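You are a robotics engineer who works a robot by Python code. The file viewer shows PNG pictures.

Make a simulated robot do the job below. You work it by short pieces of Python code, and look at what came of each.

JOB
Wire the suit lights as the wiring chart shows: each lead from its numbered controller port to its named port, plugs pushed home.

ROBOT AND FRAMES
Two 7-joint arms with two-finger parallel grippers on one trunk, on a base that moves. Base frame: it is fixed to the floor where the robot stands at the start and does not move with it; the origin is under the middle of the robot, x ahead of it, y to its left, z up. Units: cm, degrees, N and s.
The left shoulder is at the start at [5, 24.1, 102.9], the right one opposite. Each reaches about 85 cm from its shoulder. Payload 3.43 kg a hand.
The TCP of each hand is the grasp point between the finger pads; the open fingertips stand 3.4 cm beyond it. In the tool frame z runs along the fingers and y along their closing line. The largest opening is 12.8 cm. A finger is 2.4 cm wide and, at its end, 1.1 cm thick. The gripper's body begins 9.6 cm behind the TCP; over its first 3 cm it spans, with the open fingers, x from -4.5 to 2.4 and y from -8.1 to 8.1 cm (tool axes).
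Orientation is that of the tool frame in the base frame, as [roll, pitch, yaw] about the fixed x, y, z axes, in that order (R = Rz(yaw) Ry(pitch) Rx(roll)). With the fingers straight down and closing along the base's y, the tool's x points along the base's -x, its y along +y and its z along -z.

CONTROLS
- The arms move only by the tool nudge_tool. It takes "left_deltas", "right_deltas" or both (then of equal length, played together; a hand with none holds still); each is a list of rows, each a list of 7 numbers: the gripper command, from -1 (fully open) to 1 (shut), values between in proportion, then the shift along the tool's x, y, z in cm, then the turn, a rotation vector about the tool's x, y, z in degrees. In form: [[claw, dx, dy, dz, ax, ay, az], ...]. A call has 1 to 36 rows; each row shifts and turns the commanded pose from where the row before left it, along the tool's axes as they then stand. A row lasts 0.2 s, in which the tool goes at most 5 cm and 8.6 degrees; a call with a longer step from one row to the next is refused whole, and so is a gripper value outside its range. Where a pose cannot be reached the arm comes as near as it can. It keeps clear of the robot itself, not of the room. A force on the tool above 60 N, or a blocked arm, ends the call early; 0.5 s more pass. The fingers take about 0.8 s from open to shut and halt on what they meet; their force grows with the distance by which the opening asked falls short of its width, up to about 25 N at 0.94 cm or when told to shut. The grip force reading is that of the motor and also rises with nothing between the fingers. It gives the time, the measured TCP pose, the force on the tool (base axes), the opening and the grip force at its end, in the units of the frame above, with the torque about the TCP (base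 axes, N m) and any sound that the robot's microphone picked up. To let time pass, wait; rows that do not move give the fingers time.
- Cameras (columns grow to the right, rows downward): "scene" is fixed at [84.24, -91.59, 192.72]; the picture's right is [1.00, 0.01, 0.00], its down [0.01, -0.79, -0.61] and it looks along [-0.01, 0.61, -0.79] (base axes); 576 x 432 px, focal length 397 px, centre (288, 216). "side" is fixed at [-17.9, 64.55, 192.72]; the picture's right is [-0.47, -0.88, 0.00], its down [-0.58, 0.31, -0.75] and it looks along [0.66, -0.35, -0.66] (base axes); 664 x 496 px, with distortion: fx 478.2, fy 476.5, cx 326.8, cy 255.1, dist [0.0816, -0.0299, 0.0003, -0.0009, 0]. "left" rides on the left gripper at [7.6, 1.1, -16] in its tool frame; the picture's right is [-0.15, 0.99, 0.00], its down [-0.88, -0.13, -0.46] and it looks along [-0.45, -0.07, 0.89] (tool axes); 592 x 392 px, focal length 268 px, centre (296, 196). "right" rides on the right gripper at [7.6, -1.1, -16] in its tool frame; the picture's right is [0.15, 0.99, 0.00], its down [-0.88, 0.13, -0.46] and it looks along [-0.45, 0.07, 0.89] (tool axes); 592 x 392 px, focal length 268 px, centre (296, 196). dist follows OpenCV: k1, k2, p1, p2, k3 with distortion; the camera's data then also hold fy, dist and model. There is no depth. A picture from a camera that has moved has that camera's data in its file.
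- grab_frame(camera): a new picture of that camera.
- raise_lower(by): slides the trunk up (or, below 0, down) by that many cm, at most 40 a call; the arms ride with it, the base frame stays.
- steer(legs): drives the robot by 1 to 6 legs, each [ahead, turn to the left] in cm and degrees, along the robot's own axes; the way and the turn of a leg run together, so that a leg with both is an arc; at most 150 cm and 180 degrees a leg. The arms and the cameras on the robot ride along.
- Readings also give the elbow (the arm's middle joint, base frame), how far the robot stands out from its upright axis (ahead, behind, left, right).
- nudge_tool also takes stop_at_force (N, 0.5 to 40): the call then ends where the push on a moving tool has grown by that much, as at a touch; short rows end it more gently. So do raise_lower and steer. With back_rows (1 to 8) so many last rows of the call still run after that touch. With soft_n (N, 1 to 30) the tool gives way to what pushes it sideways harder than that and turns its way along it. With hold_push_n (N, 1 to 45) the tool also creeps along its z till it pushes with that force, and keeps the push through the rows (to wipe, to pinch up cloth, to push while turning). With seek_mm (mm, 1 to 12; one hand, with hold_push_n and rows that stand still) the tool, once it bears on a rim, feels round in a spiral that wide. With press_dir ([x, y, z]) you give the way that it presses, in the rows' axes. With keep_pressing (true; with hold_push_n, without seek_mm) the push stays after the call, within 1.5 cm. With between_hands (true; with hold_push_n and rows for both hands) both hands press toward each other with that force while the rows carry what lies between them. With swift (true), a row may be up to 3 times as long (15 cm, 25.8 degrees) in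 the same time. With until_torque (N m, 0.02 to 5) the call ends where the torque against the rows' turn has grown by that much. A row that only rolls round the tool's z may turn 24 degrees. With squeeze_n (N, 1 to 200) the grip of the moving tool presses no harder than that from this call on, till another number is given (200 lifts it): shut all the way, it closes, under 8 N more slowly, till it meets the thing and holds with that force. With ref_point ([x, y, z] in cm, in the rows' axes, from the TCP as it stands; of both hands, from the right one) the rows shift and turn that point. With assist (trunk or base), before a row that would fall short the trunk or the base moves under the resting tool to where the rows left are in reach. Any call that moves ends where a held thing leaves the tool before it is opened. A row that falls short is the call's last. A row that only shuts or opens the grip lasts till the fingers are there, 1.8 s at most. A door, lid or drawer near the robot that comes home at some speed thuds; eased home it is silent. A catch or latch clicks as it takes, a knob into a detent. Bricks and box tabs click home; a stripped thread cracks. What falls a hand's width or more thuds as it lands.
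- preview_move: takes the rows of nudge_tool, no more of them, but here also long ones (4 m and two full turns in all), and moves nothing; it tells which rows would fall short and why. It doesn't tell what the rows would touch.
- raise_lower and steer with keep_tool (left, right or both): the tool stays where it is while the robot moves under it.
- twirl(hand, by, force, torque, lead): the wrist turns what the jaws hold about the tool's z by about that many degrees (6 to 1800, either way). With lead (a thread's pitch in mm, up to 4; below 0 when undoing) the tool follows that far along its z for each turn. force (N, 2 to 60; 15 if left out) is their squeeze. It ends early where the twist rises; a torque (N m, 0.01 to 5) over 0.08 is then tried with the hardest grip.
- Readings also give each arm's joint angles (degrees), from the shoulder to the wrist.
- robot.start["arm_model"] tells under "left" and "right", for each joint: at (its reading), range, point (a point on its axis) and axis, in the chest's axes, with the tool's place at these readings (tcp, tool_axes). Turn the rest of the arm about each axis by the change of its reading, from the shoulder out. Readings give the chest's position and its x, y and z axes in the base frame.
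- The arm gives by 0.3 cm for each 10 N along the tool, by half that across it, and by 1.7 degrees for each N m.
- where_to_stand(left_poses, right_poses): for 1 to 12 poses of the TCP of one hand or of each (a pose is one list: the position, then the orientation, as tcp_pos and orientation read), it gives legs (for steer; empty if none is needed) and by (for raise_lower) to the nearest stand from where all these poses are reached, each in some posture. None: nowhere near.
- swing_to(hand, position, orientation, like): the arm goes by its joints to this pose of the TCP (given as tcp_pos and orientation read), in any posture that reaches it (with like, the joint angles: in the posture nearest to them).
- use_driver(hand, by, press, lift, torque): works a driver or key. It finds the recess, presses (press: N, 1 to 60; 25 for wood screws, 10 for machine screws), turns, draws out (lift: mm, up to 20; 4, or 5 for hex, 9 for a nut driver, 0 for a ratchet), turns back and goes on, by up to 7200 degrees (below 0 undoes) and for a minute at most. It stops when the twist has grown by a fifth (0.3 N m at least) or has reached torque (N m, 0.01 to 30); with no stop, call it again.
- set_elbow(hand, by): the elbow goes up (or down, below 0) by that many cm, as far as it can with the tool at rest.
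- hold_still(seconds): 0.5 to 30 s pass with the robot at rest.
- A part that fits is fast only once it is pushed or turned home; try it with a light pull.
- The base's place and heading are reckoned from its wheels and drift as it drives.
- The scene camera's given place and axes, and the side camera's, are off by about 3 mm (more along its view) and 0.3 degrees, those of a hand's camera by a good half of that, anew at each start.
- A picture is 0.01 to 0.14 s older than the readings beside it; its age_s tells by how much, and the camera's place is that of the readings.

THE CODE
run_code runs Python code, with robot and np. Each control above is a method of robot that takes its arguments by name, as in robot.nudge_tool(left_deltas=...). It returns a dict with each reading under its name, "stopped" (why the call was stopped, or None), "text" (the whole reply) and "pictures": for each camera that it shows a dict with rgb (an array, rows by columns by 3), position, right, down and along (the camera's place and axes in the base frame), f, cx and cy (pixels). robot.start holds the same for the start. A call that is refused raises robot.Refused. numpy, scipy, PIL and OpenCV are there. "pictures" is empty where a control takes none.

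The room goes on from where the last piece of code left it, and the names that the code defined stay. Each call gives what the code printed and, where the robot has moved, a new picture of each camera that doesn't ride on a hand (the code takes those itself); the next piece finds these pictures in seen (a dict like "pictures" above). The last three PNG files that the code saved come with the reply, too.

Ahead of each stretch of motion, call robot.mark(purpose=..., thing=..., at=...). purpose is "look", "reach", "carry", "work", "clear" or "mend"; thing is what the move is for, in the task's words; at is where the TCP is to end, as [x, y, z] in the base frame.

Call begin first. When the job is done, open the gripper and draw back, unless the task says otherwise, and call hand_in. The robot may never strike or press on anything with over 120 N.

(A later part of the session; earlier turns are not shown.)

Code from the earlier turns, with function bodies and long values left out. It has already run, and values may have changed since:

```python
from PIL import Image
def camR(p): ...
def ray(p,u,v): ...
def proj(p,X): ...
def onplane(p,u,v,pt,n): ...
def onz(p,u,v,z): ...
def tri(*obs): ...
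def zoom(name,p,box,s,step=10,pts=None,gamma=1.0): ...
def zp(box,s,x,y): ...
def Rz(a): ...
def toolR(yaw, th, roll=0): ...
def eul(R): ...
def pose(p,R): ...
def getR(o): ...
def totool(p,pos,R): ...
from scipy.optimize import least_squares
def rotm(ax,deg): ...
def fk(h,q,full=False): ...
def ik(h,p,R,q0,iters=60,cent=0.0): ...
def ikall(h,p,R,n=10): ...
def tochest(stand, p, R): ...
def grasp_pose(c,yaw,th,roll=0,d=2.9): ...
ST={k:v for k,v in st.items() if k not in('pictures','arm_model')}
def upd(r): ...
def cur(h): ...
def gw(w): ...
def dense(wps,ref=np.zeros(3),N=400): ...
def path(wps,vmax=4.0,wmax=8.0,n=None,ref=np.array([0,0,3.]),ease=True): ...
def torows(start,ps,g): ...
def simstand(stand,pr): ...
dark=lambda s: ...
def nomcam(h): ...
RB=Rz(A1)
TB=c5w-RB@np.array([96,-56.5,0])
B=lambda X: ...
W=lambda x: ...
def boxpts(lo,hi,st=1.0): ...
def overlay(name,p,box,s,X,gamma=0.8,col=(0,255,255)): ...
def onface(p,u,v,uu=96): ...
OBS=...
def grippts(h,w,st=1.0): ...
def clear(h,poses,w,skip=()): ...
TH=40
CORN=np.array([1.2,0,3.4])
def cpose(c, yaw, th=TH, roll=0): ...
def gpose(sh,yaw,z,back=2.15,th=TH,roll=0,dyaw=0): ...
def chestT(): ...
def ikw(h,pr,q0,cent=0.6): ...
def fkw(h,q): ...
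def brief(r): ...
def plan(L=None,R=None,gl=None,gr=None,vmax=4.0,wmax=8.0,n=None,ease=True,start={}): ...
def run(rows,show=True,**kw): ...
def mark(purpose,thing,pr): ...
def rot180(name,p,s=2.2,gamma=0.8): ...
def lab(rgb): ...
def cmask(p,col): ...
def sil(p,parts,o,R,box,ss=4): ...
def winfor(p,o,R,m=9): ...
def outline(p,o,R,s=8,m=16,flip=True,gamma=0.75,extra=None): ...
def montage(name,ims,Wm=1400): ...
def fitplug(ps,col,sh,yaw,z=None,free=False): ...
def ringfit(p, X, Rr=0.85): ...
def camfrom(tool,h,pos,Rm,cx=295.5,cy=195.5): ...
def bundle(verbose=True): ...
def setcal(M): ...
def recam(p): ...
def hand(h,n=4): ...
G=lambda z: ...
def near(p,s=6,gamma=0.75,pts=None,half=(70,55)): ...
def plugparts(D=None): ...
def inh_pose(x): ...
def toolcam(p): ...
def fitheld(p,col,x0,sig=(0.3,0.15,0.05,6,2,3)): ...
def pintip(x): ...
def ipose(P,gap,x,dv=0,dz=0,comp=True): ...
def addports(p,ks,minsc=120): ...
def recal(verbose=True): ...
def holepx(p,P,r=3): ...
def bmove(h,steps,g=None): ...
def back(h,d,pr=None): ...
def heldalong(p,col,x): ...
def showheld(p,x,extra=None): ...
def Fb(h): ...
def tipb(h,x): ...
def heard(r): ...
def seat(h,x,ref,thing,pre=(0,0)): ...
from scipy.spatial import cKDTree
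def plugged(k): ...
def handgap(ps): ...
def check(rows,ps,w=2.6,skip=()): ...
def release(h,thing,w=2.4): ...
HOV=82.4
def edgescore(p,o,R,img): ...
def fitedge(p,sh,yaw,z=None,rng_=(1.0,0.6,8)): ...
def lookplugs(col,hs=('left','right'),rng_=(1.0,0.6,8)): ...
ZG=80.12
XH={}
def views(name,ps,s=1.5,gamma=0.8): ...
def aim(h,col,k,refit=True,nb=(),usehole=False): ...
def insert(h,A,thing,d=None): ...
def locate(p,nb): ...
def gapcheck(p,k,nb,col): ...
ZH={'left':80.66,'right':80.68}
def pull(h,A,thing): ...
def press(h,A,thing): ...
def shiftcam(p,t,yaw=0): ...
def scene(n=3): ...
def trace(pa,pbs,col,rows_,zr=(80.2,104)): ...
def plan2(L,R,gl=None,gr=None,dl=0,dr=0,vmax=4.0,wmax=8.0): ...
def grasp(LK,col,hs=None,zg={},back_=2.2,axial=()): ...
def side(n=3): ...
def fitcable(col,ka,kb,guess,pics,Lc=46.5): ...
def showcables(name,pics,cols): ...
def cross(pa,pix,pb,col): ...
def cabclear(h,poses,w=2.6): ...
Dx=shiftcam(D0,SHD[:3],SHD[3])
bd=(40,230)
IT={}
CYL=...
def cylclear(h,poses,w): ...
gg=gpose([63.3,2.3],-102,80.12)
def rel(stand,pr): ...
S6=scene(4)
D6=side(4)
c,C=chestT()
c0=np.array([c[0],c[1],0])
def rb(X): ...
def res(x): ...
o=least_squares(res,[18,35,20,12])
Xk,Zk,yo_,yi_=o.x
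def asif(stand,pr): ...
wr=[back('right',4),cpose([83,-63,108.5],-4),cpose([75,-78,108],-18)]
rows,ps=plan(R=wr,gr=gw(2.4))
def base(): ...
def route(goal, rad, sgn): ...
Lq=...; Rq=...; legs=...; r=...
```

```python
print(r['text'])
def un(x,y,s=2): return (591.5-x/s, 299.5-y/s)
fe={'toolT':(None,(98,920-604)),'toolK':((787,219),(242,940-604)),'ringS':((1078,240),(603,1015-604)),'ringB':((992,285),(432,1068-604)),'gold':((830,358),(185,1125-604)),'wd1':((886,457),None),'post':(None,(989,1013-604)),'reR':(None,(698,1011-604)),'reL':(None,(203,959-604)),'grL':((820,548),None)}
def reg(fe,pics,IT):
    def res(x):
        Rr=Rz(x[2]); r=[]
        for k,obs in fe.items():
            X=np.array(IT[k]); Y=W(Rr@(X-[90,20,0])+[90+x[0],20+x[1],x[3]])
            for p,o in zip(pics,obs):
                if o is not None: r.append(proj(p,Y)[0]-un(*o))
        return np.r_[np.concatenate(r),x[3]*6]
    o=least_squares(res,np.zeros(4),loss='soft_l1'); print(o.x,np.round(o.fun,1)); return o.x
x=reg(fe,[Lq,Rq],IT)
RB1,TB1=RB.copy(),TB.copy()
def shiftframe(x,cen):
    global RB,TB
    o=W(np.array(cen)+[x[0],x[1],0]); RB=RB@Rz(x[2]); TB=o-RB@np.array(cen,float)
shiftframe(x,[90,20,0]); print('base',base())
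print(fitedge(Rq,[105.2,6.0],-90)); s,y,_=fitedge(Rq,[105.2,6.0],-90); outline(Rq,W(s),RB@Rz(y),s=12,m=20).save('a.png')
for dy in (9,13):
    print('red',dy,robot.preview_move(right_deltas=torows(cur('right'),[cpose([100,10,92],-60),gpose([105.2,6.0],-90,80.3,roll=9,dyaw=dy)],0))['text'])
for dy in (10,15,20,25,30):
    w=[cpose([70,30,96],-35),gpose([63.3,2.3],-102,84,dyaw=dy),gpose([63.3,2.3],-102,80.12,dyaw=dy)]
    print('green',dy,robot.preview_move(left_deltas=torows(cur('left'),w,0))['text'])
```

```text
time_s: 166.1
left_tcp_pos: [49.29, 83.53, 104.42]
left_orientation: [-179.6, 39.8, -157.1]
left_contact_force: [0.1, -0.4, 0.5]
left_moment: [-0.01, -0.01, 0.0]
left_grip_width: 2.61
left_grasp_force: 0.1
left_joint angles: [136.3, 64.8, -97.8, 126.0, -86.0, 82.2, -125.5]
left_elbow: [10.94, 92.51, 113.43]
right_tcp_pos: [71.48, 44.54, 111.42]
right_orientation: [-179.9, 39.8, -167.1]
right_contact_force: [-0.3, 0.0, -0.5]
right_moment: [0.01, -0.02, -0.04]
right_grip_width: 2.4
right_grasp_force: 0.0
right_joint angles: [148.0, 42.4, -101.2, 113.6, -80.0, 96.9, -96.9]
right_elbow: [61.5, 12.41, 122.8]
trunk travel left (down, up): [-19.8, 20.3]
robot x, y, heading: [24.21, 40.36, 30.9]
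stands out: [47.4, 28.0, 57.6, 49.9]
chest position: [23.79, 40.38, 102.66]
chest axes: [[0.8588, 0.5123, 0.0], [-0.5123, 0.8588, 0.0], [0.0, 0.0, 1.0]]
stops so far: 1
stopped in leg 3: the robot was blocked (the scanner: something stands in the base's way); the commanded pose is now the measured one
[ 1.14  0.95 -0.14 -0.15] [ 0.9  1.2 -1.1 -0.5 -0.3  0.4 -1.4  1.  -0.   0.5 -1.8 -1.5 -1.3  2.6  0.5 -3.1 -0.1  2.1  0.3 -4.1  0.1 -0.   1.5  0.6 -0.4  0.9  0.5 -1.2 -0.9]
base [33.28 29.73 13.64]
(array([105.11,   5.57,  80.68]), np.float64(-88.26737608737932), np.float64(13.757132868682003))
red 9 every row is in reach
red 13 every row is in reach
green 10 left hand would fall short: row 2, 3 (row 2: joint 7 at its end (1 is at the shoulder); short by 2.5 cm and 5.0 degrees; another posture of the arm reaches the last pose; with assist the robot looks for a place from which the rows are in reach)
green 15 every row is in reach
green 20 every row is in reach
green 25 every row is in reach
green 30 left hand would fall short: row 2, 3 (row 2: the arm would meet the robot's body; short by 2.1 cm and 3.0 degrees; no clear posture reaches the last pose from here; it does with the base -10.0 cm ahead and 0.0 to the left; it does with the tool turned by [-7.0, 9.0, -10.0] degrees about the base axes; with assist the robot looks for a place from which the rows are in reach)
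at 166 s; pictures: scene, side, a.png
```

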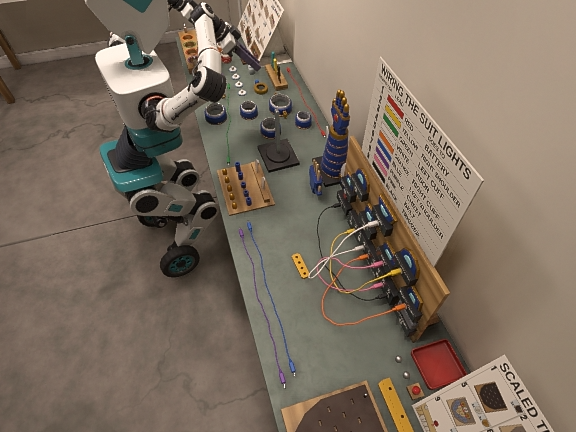

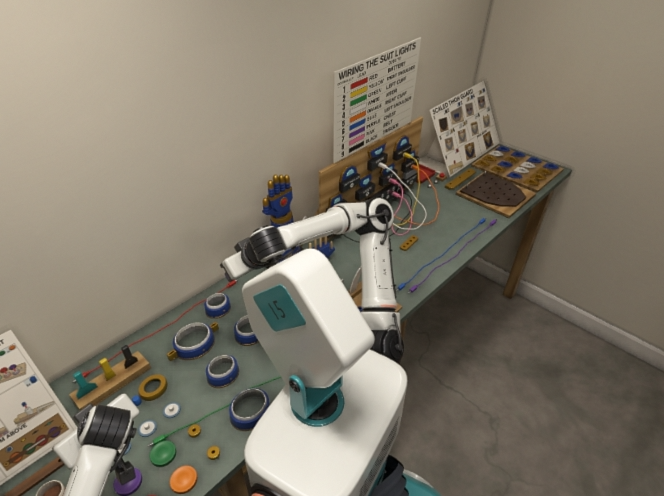

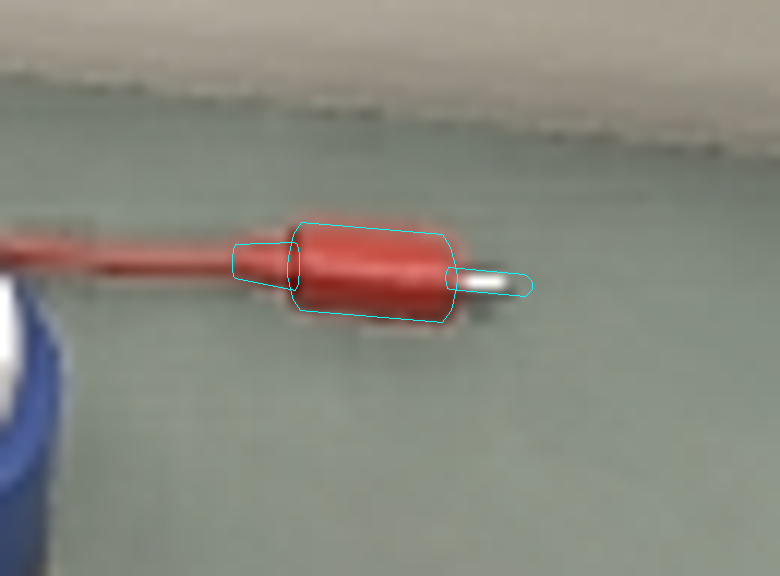

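```python
def armclear(h,poses):
    q=np.array(ST[h+'_joint angles']); c,C=chestT(); best=(99,)
    for i,pr in enumerate(poses):
        q,e,m=ik(h,C.T@(pr[0]-c),C.T@pr[1],q,25,0.3); _,_,pts,_=fk(h,q,True); P_=B(pts@C.T+c)
        X=np.vstack([np.linspace(P_[1],P_[3],8),np.linspace(P_[3],P_[5],8)])
        for k,(lo,hi) in OBS.items():
            d=np.linalg.norm(np.maximum(np.maximum(np.array(lo)-X,X-np.array(hi)),0),axis=1).min()-5.5
            if d<best[0]: best=(round(float(d),1),k,i)
    return best,'elbow',P_[3],np.round(q).astype(int)
EST={'left':(np.array([63.3,2.2,80.7]),-102),'right':(np.array([105.1,5.7,80.7]),-89.5)}
hl_=gpose(*EST['left'],82.6,dyaw=16); hr_=gpose(EST['right'][0]-[0.4,0,0],-89.5,82.8,roll=9,dyaw=11)
wl=[cpose([70,36,97],-30),cpose([65.5,12,89],-70),hl_]
wr=[cpose([95,13,100],-42,roll=3),cpose([103,8.5,88],-70,roll=8),hr_]
rows,ps=plan2(wl,wr,gw(2.8),gw(2.4),dl=2)
okk=check(rows,ps); print(cylclear('left',ps['left'],2.8),cylclear('right',ps['right'],2.4)); print(armclear('left',ps['left']),armclear('right',ps['right']))
```

```text
left 20 rows; clear ((2.79, 'tray', 19), 82.6)
right 20 rows; clear ((2.22, 'wall', 11), 82.42)
hand gap (np.float64(20.6), 7)
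every row is in reach
(7.85, 'ringF', 19) (2.76, 'ringS', 11)
((13.0, 'easel2', 15), 'elbow', array([ 62.78,  50.71, 105.73]), array([  96,  -17,  -92,   91,  -91,   47, -169])) ((2.5, 'post', 11), 'elbow', array([ 74.04,   5.57, 107.29]), array([ 100,   21, -112,   50, -109,   96,  -58]))
at 166 s; pictures: scene, side
```

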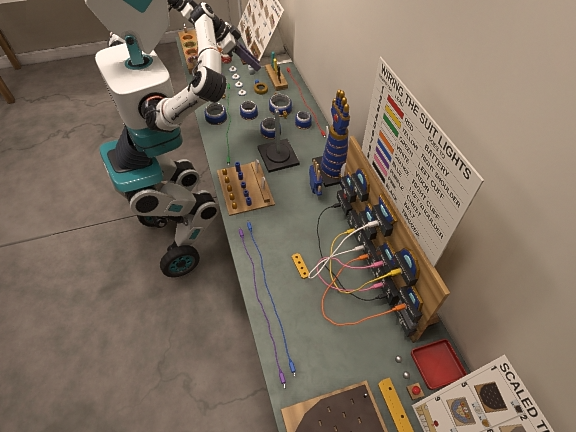

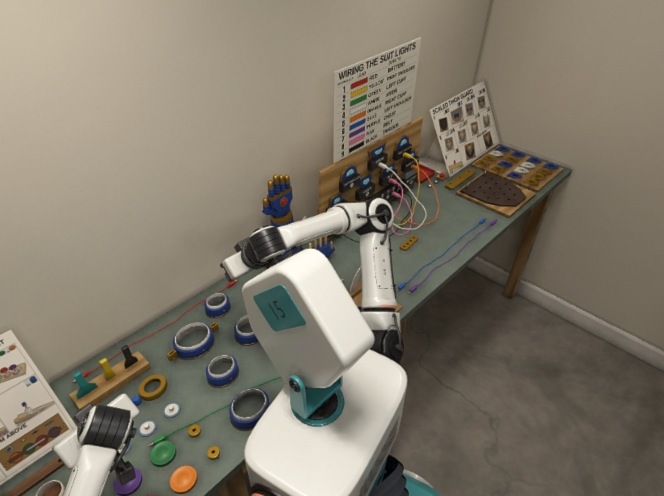

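```python
hr_=gpose(EST['right'][0]-[0.8,0,0],-89.5,86,roll=9,dyaw=11)
wr=[cpose([95,14,102],-42,roll=3),cpose([102.5,9,92],-70,roll=8),hr_]
rows,ps=plan2(wl,wr,gw(2.8),gw(2.4),dl=1)
if check(rows,ps):
    print(armclear('right',ps['right']))
    mark('reach','green lead and red lead, plugs',hl_); run(rows)
    print('elbow',B(ST['right_elbow']))
    LK=lookplugs('green',('left',),(1.4,1.0,8)); im=Image.open('a.png').copy()
    LK.update(lookplugs('red',('right',))); montage('a.png',[im,Image.open('a.png').copy()]); views('b.png',[LK['left'][2],LK['right'][2]])
```

```text
left 19 rows; clear ((2.79, 'tray', 18), 82.6)
right 19 rows; clear ((2.62, 'wall', 11), 85.62)
hand gap (np.float64(19.4), 7)
every row is in reach
((3.6, 'post', 11), 'elbow', array([ 73.68,   5.33, 109.18]), array([ 104,   21, -113,   51, -107,   98,  -59]))
t=170.3 stopped=None
 l: corner [63.78  4.14 82.44] yaw -86.2 pitch -0.4 F [ 0.63  0.33 -0.1 ] w 2.8 gf 0.0 q [ 101  -18  -95   90  -86   42 -170]
 r: corner [104.42   8.07  86.06] yaw -78.0 pitch 0.0 F [-0.38  0.12  0.  ] w 2.4 gf 0.1 q [ 108   19 -124   52  -98   93  -58] 
 chest [ 32.82  29.87 102.73] ["left joints allow a turn about the tool's z of: [0.0, -10.0]", "right joints allow a turn about the tool's z of: [230.0, -110.0]", 'stops so far: 1']
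elbow [ 73.36   6.14 111.23]
left prior (array([63.3,  2.2, 80.7]), -102) fit [63.47  1.9  80.66] -101.0 score 7.3 edge 0.02
right prior (array([105.1,   5.7,  80.7]), -89.5) fit [105.38   5.73  80.68] -89.5 score 11.1 edge 0.06
at 170 s; pictures: scene, side, a.png, b.png
```

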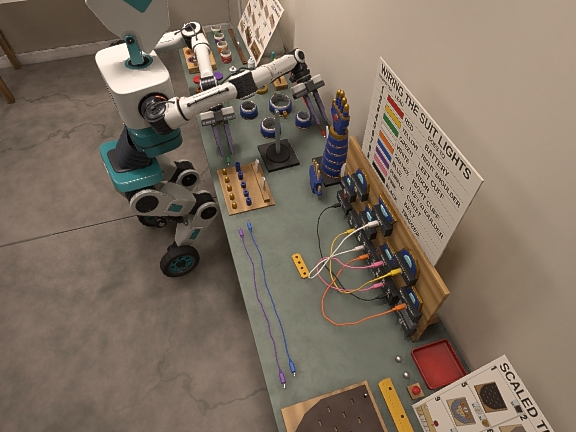

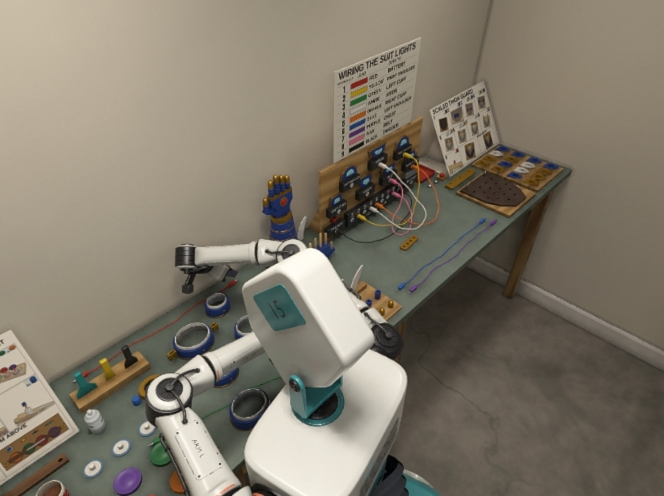

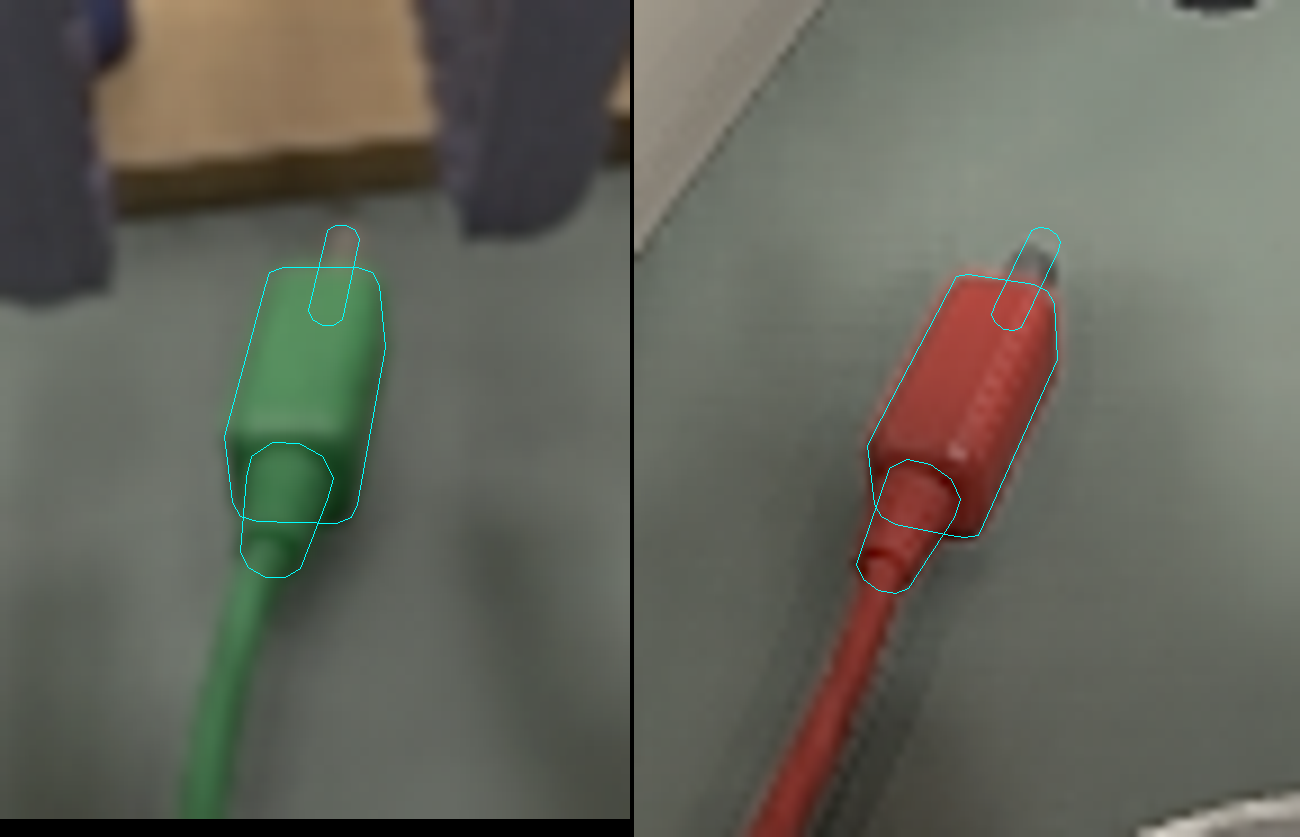

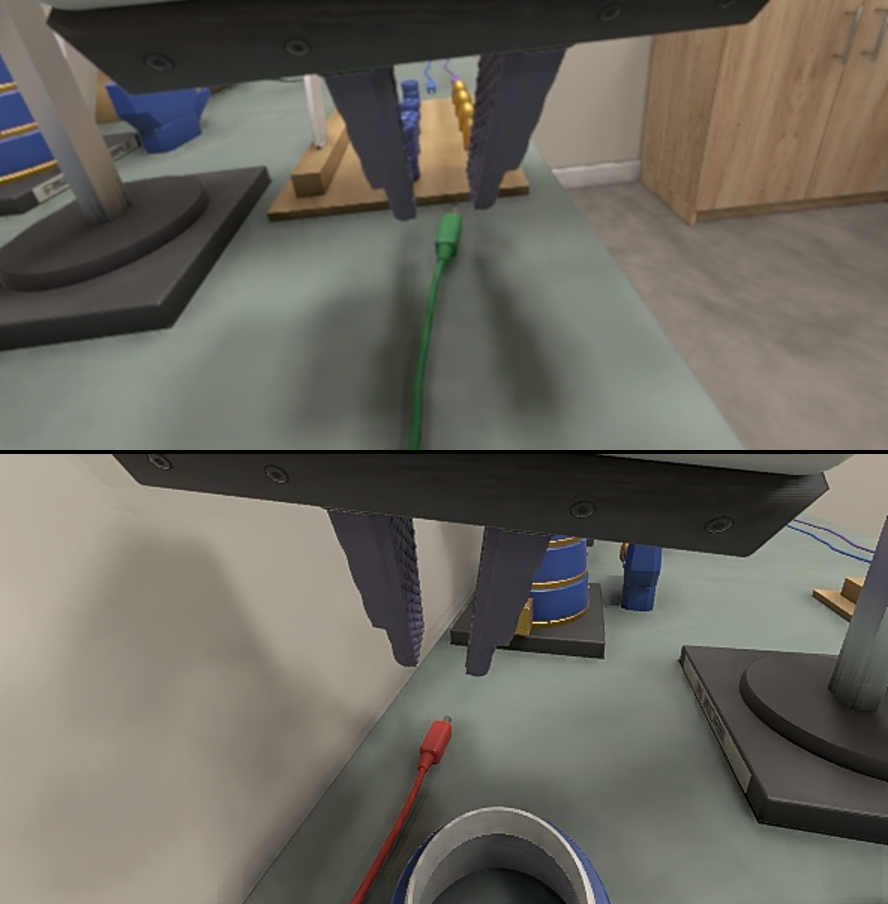

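```python
import inspect
print(OBS)
print(CORN,TH,ZG,ZH,HOV)
pl=hand('left',4); pr=hand('right',4)
views('b.png',[pl,pr])
sc=scene(); sd=side()
Image.fromarray(sc['rgb'].astype(np.uint8)).resize((1152,864),Image.BICUBIC).save('c.png')
Image.fromarray(sd['rgb'].astype(np.uint8)).resize((1328,992),Image.BICUBIC).save('d.png')
```

```text
{'board': ([98.2, -85, 80], [104, -28.3, 141]), 'ctl': ([96.25, -72.8, 82], [99, -40.2, 88.5]), 'battop': ([96.25, -83.5, 83], [99, -74.7, 91]), 'gaunt': ([95, -20, 80], [108, -5, 116]), 'palm': ([89, -24.5, 80], [94, -11, 95]), 'tray': ([57.8, -23.2, 80], [75, 1, 81.6]), 'blades': ([70, -21.5, 80], [74, -9, 93]), 'post': ([81.5, -1, 80], [84.5, 2, 103.5]), 'leather': ([57, -115, 80], [82, -90, 83]), 'easel': ([88, -135, 80], [110, -97, 112]), 'wall': ([110.3, -200, 0], [130, 200, 250]), 'chest': (array([ 96.28, -55.12,  91.35]), array([ 99.3 , -46.12,  95.45])), 'belt': (array([ 96.25, -68.62,  91.36]), array([ 99.27, -59.62,  95.46])), 'Lcuff': (array([ 96.32, -39.62,  91.36]), array([ 99.34, -30.62,  95.46])), 'Rcuff': (array([ 96.21, -82.63,  91.36]), array([ 99.23, -73.63,  95.46])), 'Lsh': (array([ 96.27, -45.8 ,  99.2 ]), array([ 99.29, -36.8 , 103.3 ])), 'Rsh': (array([ 96.23, -76.12,  99.36]), array([ 99.25, -67.12, 103.46])), 'visor': (array([ 96.27, -61.  , 101.2 ]), array([ 99.29, -52.  , 105.3 ])), 'trig': (array([ 96.33, -38.62,  83.36]), array([ 99.35, -29.62,  87.46])), 'plug_c5': (array([ 92.59, -57.17,  84.51]), array([ 96.29, -56.07,  85.61])), 'plug_Rcuff': (array([ 92.53, -78.68,  92.21]), array([ 96.23, -77.58,  93.31])), 'plug_c9': (array([ 92.55, -71.17,  84.51]), array([ 96.25, -70.07,  85.61])), 'plug_trig': (array([ 92.65, -34.67,  84.21]), array([ 96.35, -33.57,  85.31])), 'plug_c2': (array([ 92.62, -46.66,  84.51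]), array([ 96.32, -45.56,  85.61])), 'plug_Rsh': (array([ 92.55, -72.17, 100.21]), array([ 96.25, -71.07, 101.31])), 'plug_c8': (array([ 92.56, -67.67,  84.51]), array([ 96.26, -66.57,  85.61])), 'plug_belt': (array([ 92.57, -64.67,  92.21]), array([ 96.27, -63.57,  93.31])), 'plug_c4': (array([ 92.6 , -53.66,  84.51]), array([ 96.3 , -52.56,  85.61])), 'plug_visor': (array([ 92.59, -57.17, 102.21]), array([ 96.29, -56.07, 103.31])), 'rack': ([93.8, 42.6, 80], [101, 62, 91]), 'sbase': ([77, -7.5, 80], [89.5, 6.5, 83]), 'gbase': ([94, -21, 80], [108, -4.5, 82]), 'gblade': ([99, -5, 80], [103, 0.5, 91]), 'trayitems': ([59, -22, 80], [69, -0.5, 85.5]), 'easel2': ([78, 65, 80], [110, 110, 112])}
[1.2 0.  3.4] 40 80.12 {'left': 80.66, 'right': 80.68} 82.4
at 170 s; pictures: b.png, c.png, d.png
```

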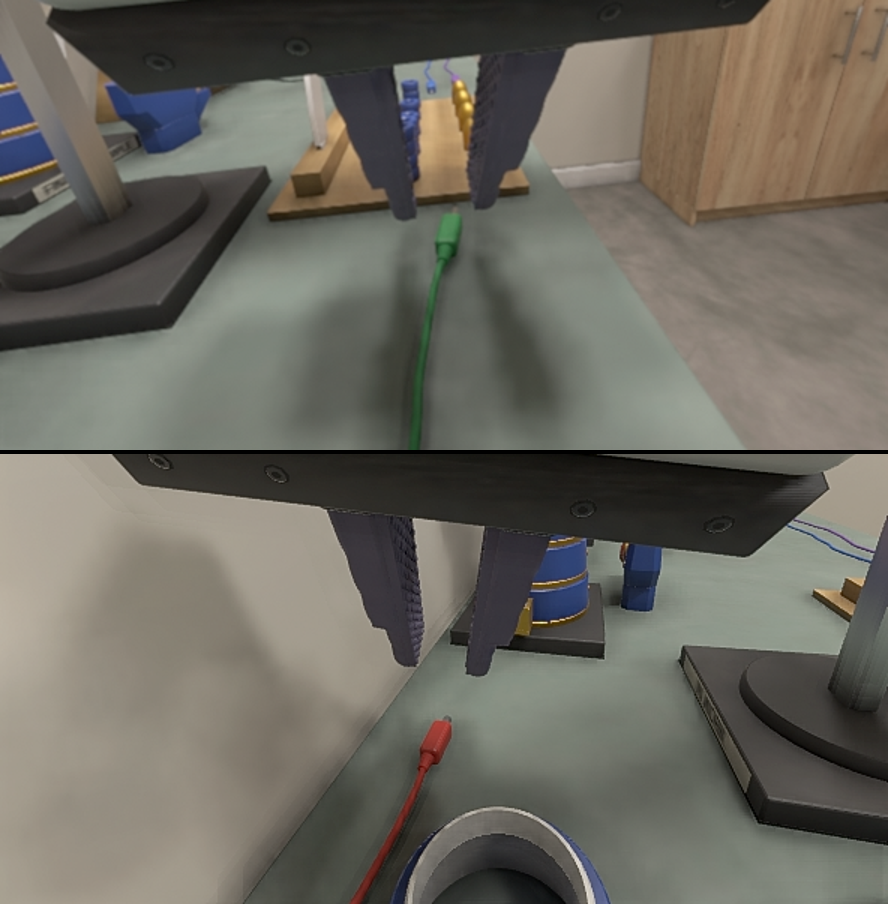

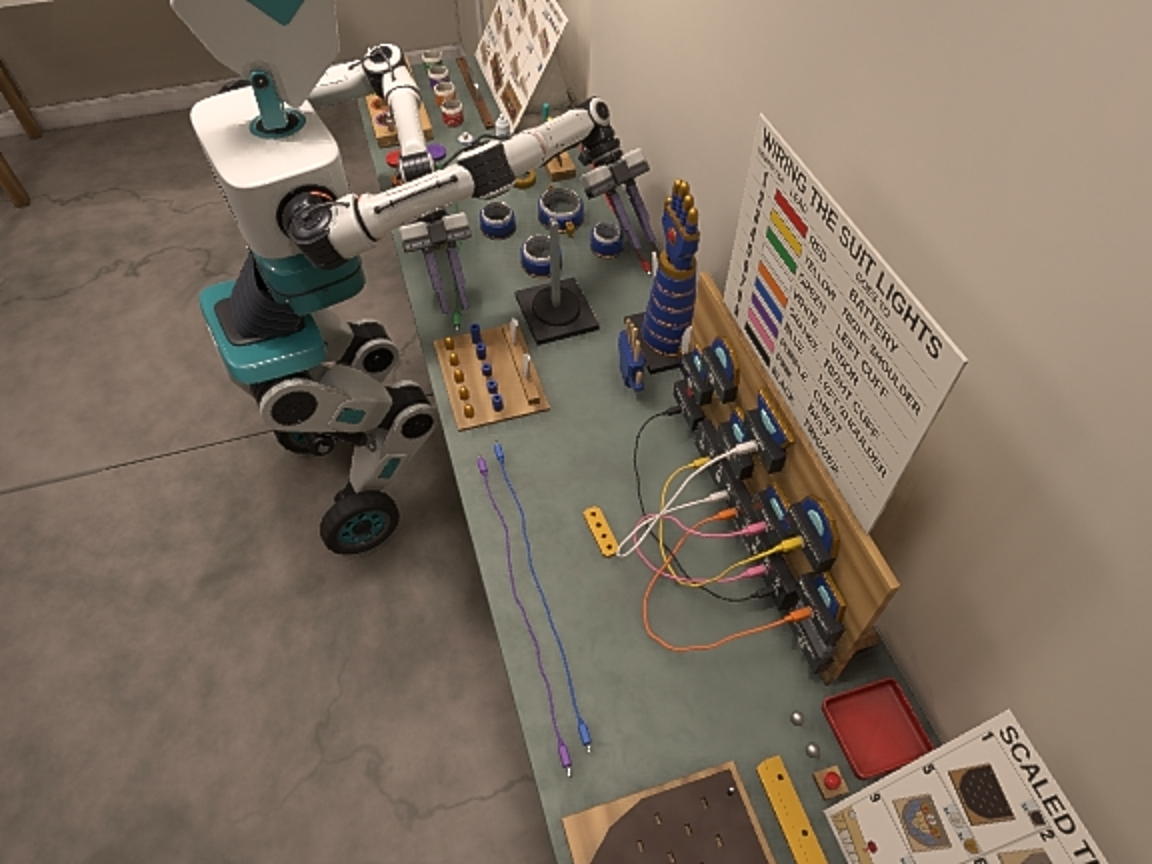

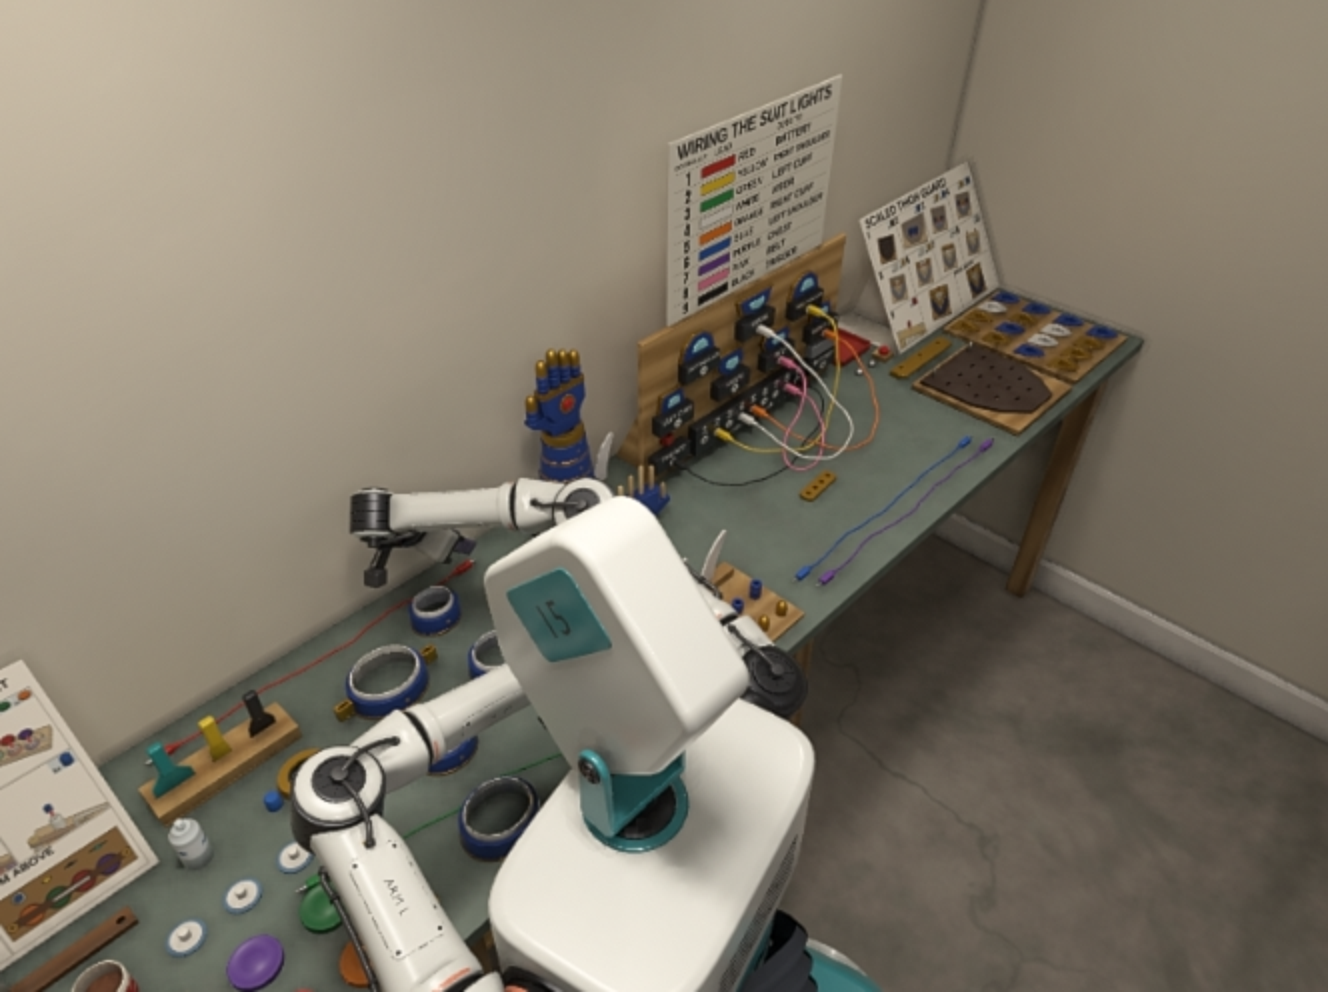

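```python
print(CYL)
s,y,p=LK['left']; gL=gpose(s,y,ZG,back=2.2,dyaw=15.5); mL=gpose(s,y,81.5,back=2.2,dyaw=15.5)
s,y,p=LK['right']; gR=gpose(s,y,80.3,back=2.2,roll=9,dyaw=11); mR=gpose(s,y,82.2,back=2.2,roll=9,dyaw=11)
rows,ps=plan(L=[mL,gL],R=[mR,gR],vmax=0.9,wmax=3)
check(rows,ps,2.6)
for h in ps: print(h,cylclear(h,ps[h],2.6),armclear(h,ps[h]))
for h,g in (('left',gL),('right',gR)):
    print(h,B(cur(h)[0]+cur(h)[1]@CORN),'->',B(g[0]+g[1]@CORN))
```

```text
{'ringS': ((99.4, 16.8), 4.1, 84.8), 'ringB': ((92.6, 30), 6.2, 84.6), 'ringM': ((84.5, 15.8), 5, 84.5), 'ringN': ((78.5, 30.2), 4.8, 84.5), 'ringF': ((63.9, 32.6), 5.6, 84.6)}
left 9 rows; clear ((1.04, 'tray', 8), 80.12)
right 9 rows; clear ((1.54, 'wall', 5), 79.92)
hand gap (np.float64(24.2), 0)
every row is in reach
left (5.91, 'ringF', 8) ((15.6, 'easel2', 0), 'elbow', array([ 62.74,  50.33, 104.83]), array([  95,  -18,  -95,   91,  -94,   44, -168]))
right (1.17, 'ringS', 8) ((2.5, 'post', 7), 'elbow', array([ 74.24,   6.5 , 105.53]), array([  97,   19, -111,   46, -111,   94,  -58]))
left [63.78  4.14 82.44] -> [63.89  4.06 80.12]
right [104.42   8.07  86.06] -> [105.36   7.93  80.3 ]
at 170 s; pictures: scene, side
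```

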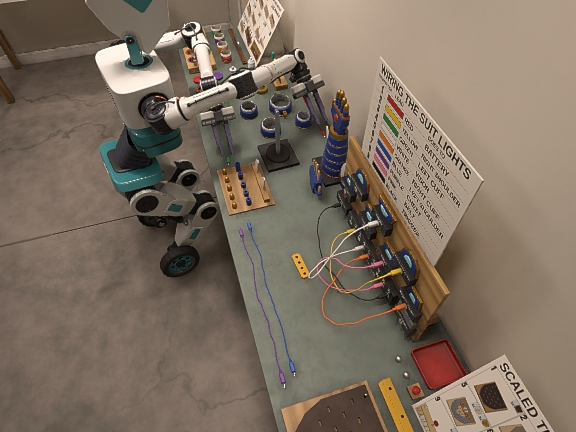

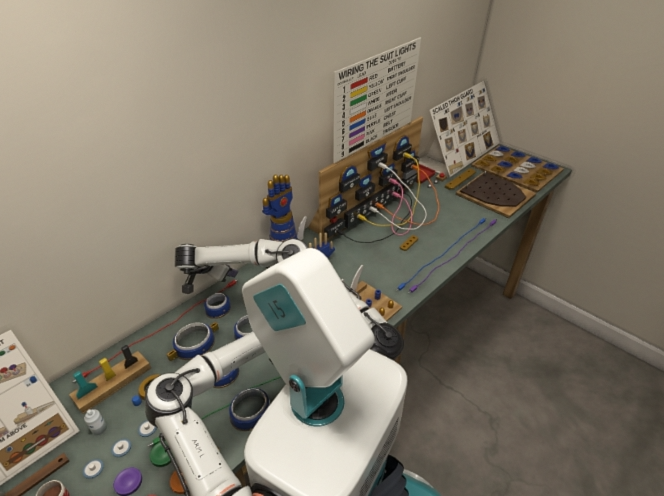

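```python
mark('reach','green and red leads, plugs',gL)
r=run(rows,stop_at_force=4)
pl=hand('left',4); pr=hand('right',4)
views('b.png',[pl,pr])
for h,p in (('left',pl),('right',pr)):
    s,y,_=LK[h]; s2,y2,sc_=fitedge(p,s,y,rng_=(0.5,0.4,5)); print(h,s,y,'->',s2,y2,sc_)
```

```text
t=173.1 stopped=None
 l: corner [63.93  4.04 80.27] yaw -85.6 pitch 0.4 F [ 0.13  0.07 -0.8 ] w 2.8 gf 0.2 q [  97  -17  -97   91  -92   41 -167]
 r: corner [105.3    7.91  80.31] yaw -78.6 pitch 0.1 F [0.83 1.   0.1 ] w 2.4 gf 0.1 q [ 102   17 -125   47  -99   88  -56] 
 chest [ 32.9   29.88 102.89] ["left joints allow a turn about the tool's z of: [0.0, -140.0]", "right joints allow a turn about the tool's z of: [230.0, -110.0]", 'stops so far: 1']
left [63.47  1.9  80.66] -100.96840553415164 -> [63.47  1.72 80.66] -100.39671037219973 6.136920271404846
right [105.38   5.73  80.68] -89.53830361555912 -> [105.32   5.68  80.68] -90.45529812935166 11.43880370527744
at 173 s; pictures: scene, side, b.png
```

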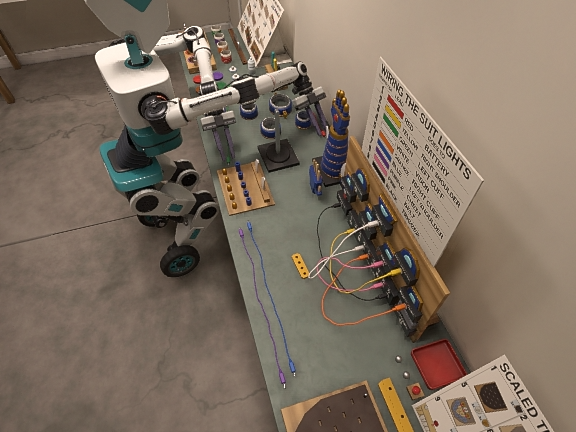

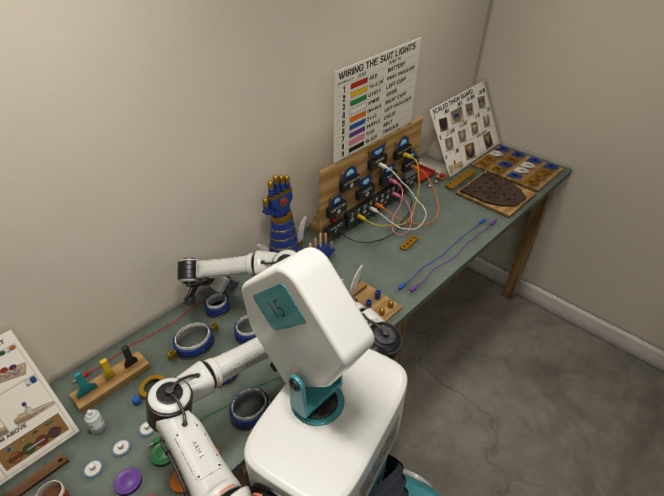

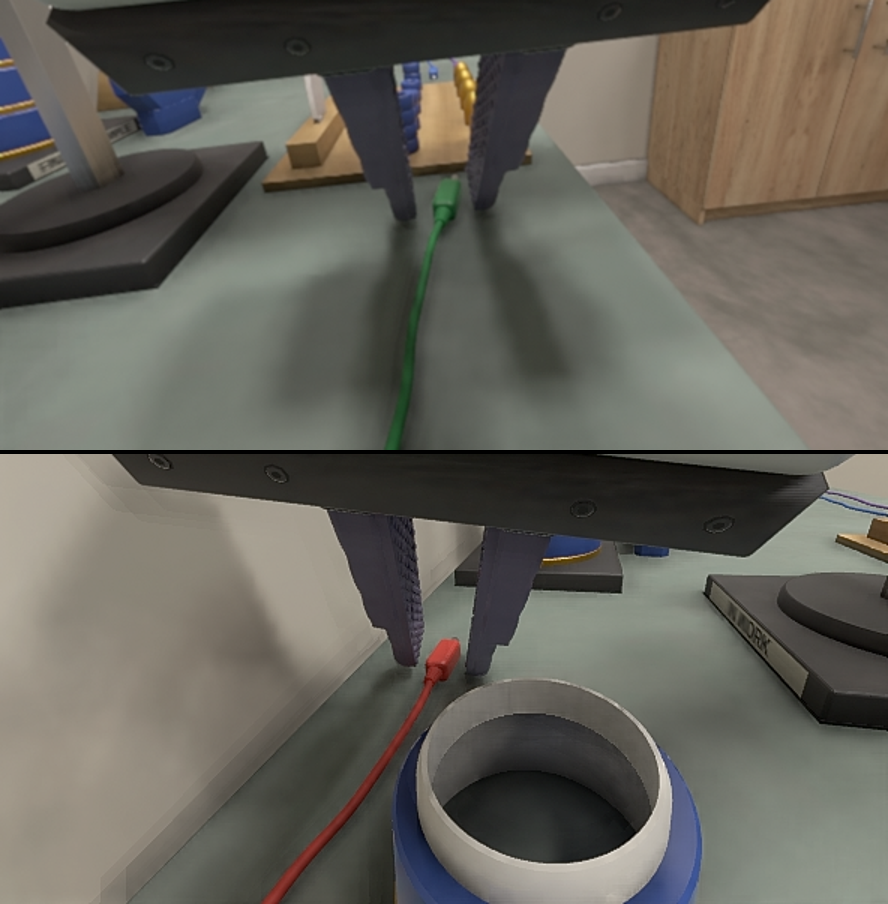

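```python
r=run({h+'_deltas':[[1]+[0]*6] for h in ('left','right')})
ims=[]
for h,col,zc in (('left','green',80.2),('right','red',80.2)):
    p=hand(h,6); x=np.array([2.25,-0.02,ZH[h]-zc,0,0,0])
    try: x2=heldalong(p,col,x)
    except Exception as e: print('edge failed',e); x2=x
    print(h,x,x2); XH[h]=x2; ims.append(showheld(p,x2))
montage('a.png',ims)
views('b.png',[hand('left'),hand('right')])
```

```text
t=173.9 stopped=None
 l: corner [63.9   4.04 80.3 ] yaw -85.6 pitch 0.4 F [-0.37 -0.51  0.3 ] w 1.09 gf 25.1 q [  97  -17  -97   91  -92   41 -167]
 r: corner [105.3    7.91  80.33] yaw -78.6 pitch 0.1 F [-0.37  0.85  0.4 ] w 1.12 gf 24.7 q [ 102   17 -125   47  -99   88  -56] 
 chest [ 32.89  29.88 102.89] ["left joints allow a turn about the tool's z of: [0.0, -140.0]", "right joints allow a turn about the tool's z of: [230.0, -110.0]", 'stops so far: 1']
left [ 2.25 -0.02  0.46  0.    0.    0.  ] [ 2.63 -0.02  0.46  0.    0.    0.  ]
right [ 2.25 -0.02  0.48  0.    0.    0.  ] [ 2.09 -0.02  0.48  0.    0.    0.  ]
at 174 s; pictures: scene, side, a.png, b.png
```

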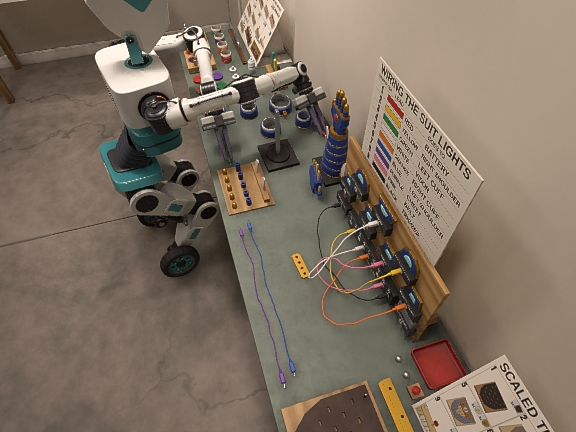

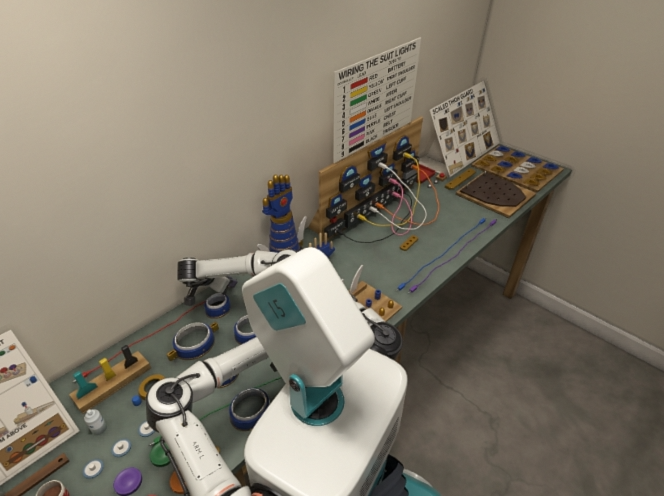

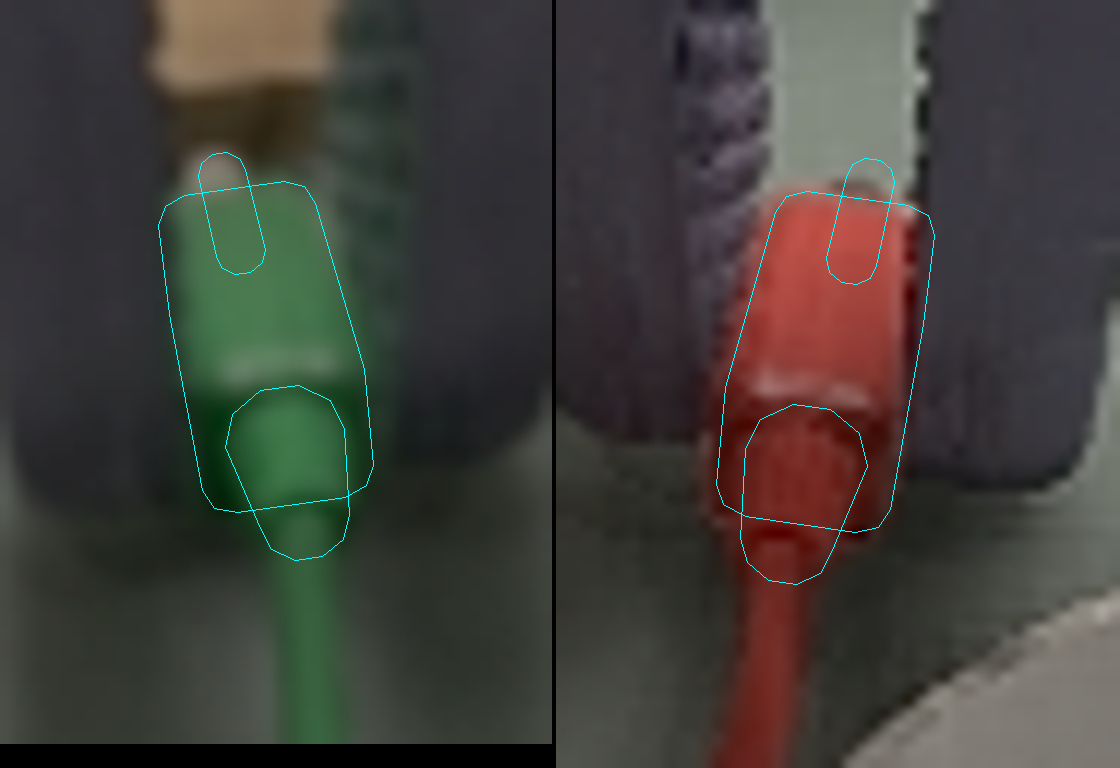

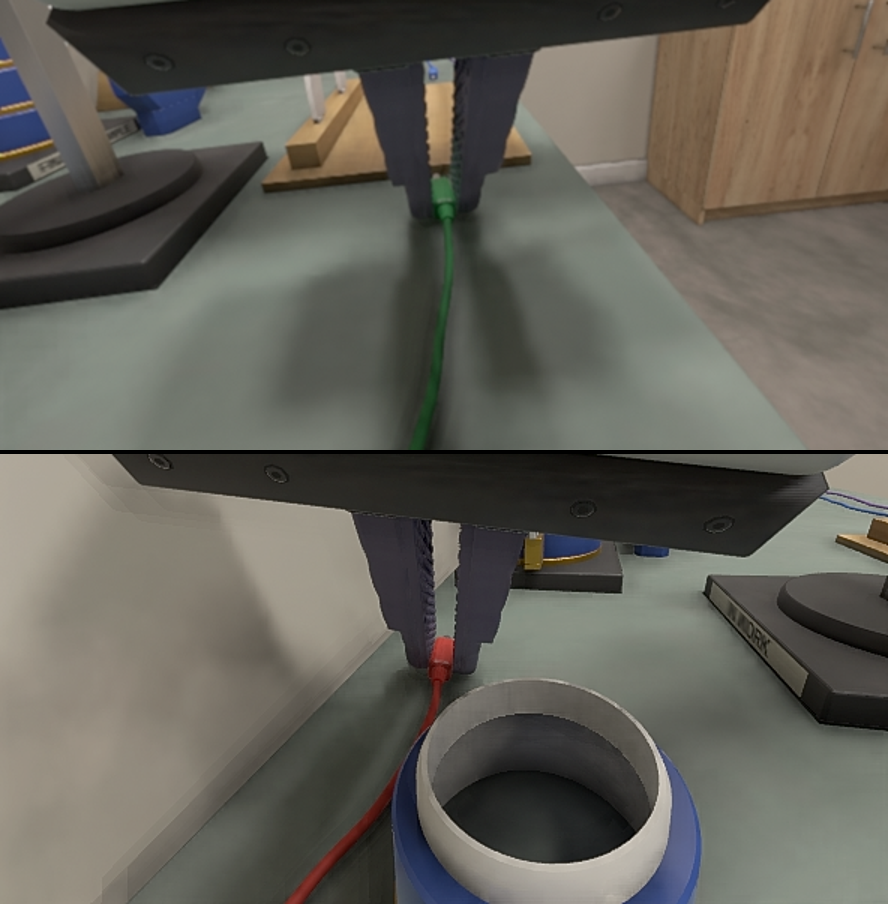

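```python
XH['left']=np.array([2.5,-0.02,0.5,0,0,0]); XH['right']=np.array([2.15,-0.02,0.46,0,0,0])
print({k:(B(v) if 'elbow' in k else None) for k,v in ST.items() if 'elbow' in k})
def armpts(h,poses):
    q=np.array(ST[h+'_joint angles']); c,C=chestT(); out=[]; Q=[]
    for pr in poses:
        q,e,m=ik(h,C.T@(pr[0]-c),C.T@pr[1],q,25,0.3); _,_,pts,_=fk(h,q,True); P_=pts@C.T+c
        out.append(np.vstack([np.linspace(P_[1],P_[3],10),np.linspace(P_[3],P_[5],10),np.linspace(P_[5],pr[0]-14*pr[1][:,2],4)])); Q.append(q)
    return out,np.array(Q)
def armgap(ps):
    n=max(len(v) for v in ps.values()); P={h:ps.get(h,[cur(h)]*n) for h in ('left','right')}
    A_={h:armpts(h,P[h])[0] for h in P}; G={h:np.vstack(grippts(h,2.6,1.5)) for h in P}; out=[]
    for i in range(n):
        X={h:G[h]@P[h][i][1].T+P[h][i][0] for h in P}
        out.append(round(min(cKDTree(A_['left'][i]).query(A_['right'][i])[0].min()-11,cKDTree(X['left']).query(A_['right'][i])[0].min()-5.5,cKDTree(X['right']).query(A_['left'][i])[0].min()-5.5),1))
    return [float(o) for o in out]
wl=[cpose((64.3,6,85),-85,43),cpose((67,16,96),-80,55),cpose((70,26,109),-68,70),cpose((73,38,123),-45,85),cpose((75,46,133),-22,95),cpose((75,49,143),-5,100)]
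wr=[cpose((105,9,86),-75,42,8),cpose((104.7,14,100),-50,55,4),cpose((104.5,20,114),-20,70),cpose((104.5,25,126),0,85),cpose((104.5,28,135),8,95),cpose((102,28,143),10,100)]
rows,ps=plan2(wl,wr,dr=3,vmax=3.0,wmax=7)
check(rows,ps,1.1)
print(armgap(ps))
for h in ps: print(h,cylclear(h,ps[h],1.1),armclear(h,ps[h])); print(np.round(armpts(h,ps[h])[1][::4]).astype(int))
```

```text
{'left_elbow': array([ 62.71,  50.58, 106.05]), 'right_elbow': array([ 74.  ,   7.36, 108.02])}
left 28 rows; clear ((2.01, 'tray', 0), 81.39)
right 28 rows; clear ((1.63, 'wall', 0), 80.07)
hand gap (np.float64(5.2), 16)
every row is in reach
[1.4, 0.9, 1.3, 2.1, 4.0, 6.2, 7.4, 8.2, 8.7, 9.3, 9.4, 8.6, 7.6, 6.7, 6.1, 5.5, 5.3, 6.1, 7.1, 8.4, 9.6, 11.5, 13.7, 15.1, 16.2, 16.9, 17.5, 17.7]
left (6.39, 'ringF', 0) ((11.0, 'easel2', 5), 'elbow', array([ 43.22,  75.72, 122.65]), array([ 140,   39,  -67,  105, -120,   72, -119]))
[[  96  -16  -95   92  -93   43 -167]
 [ 100    0  -87  106  -90   43 -165]
 [  95   17  -73  116  -89   47 -167]
 [  92   29  -59  121  -88   50 -163]
 [ 101   43  -55  124  -90   46 -151]
 [ 116   53  -61  123  -99   46 -134]
 [ 131   47  -64  116 -115   63 -120]]
right (1.27, 'ringS', 0) ((2.4, 'post', 2), 'elbow', array([ 64.45,  -0.13, 124.38]), array([ 139,   27,  -95,   74, -134,   57, -117]))
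[[  97   19 -112   47 -110   93  -57]
 [ 101   19 -112   49 -110   96  -60]
 [ 114   18 -117   62 -111   98  -70]
 [ 126   21 -115   77 -117   94  -83]
 [ 132   28 -107   87 -128   83  -98]
 [ 134   30 -100   84 -136   67 -108]
 [ 139   28  -96   74 -135   57 -116]]
at 174 s; pictures: scene, side
```

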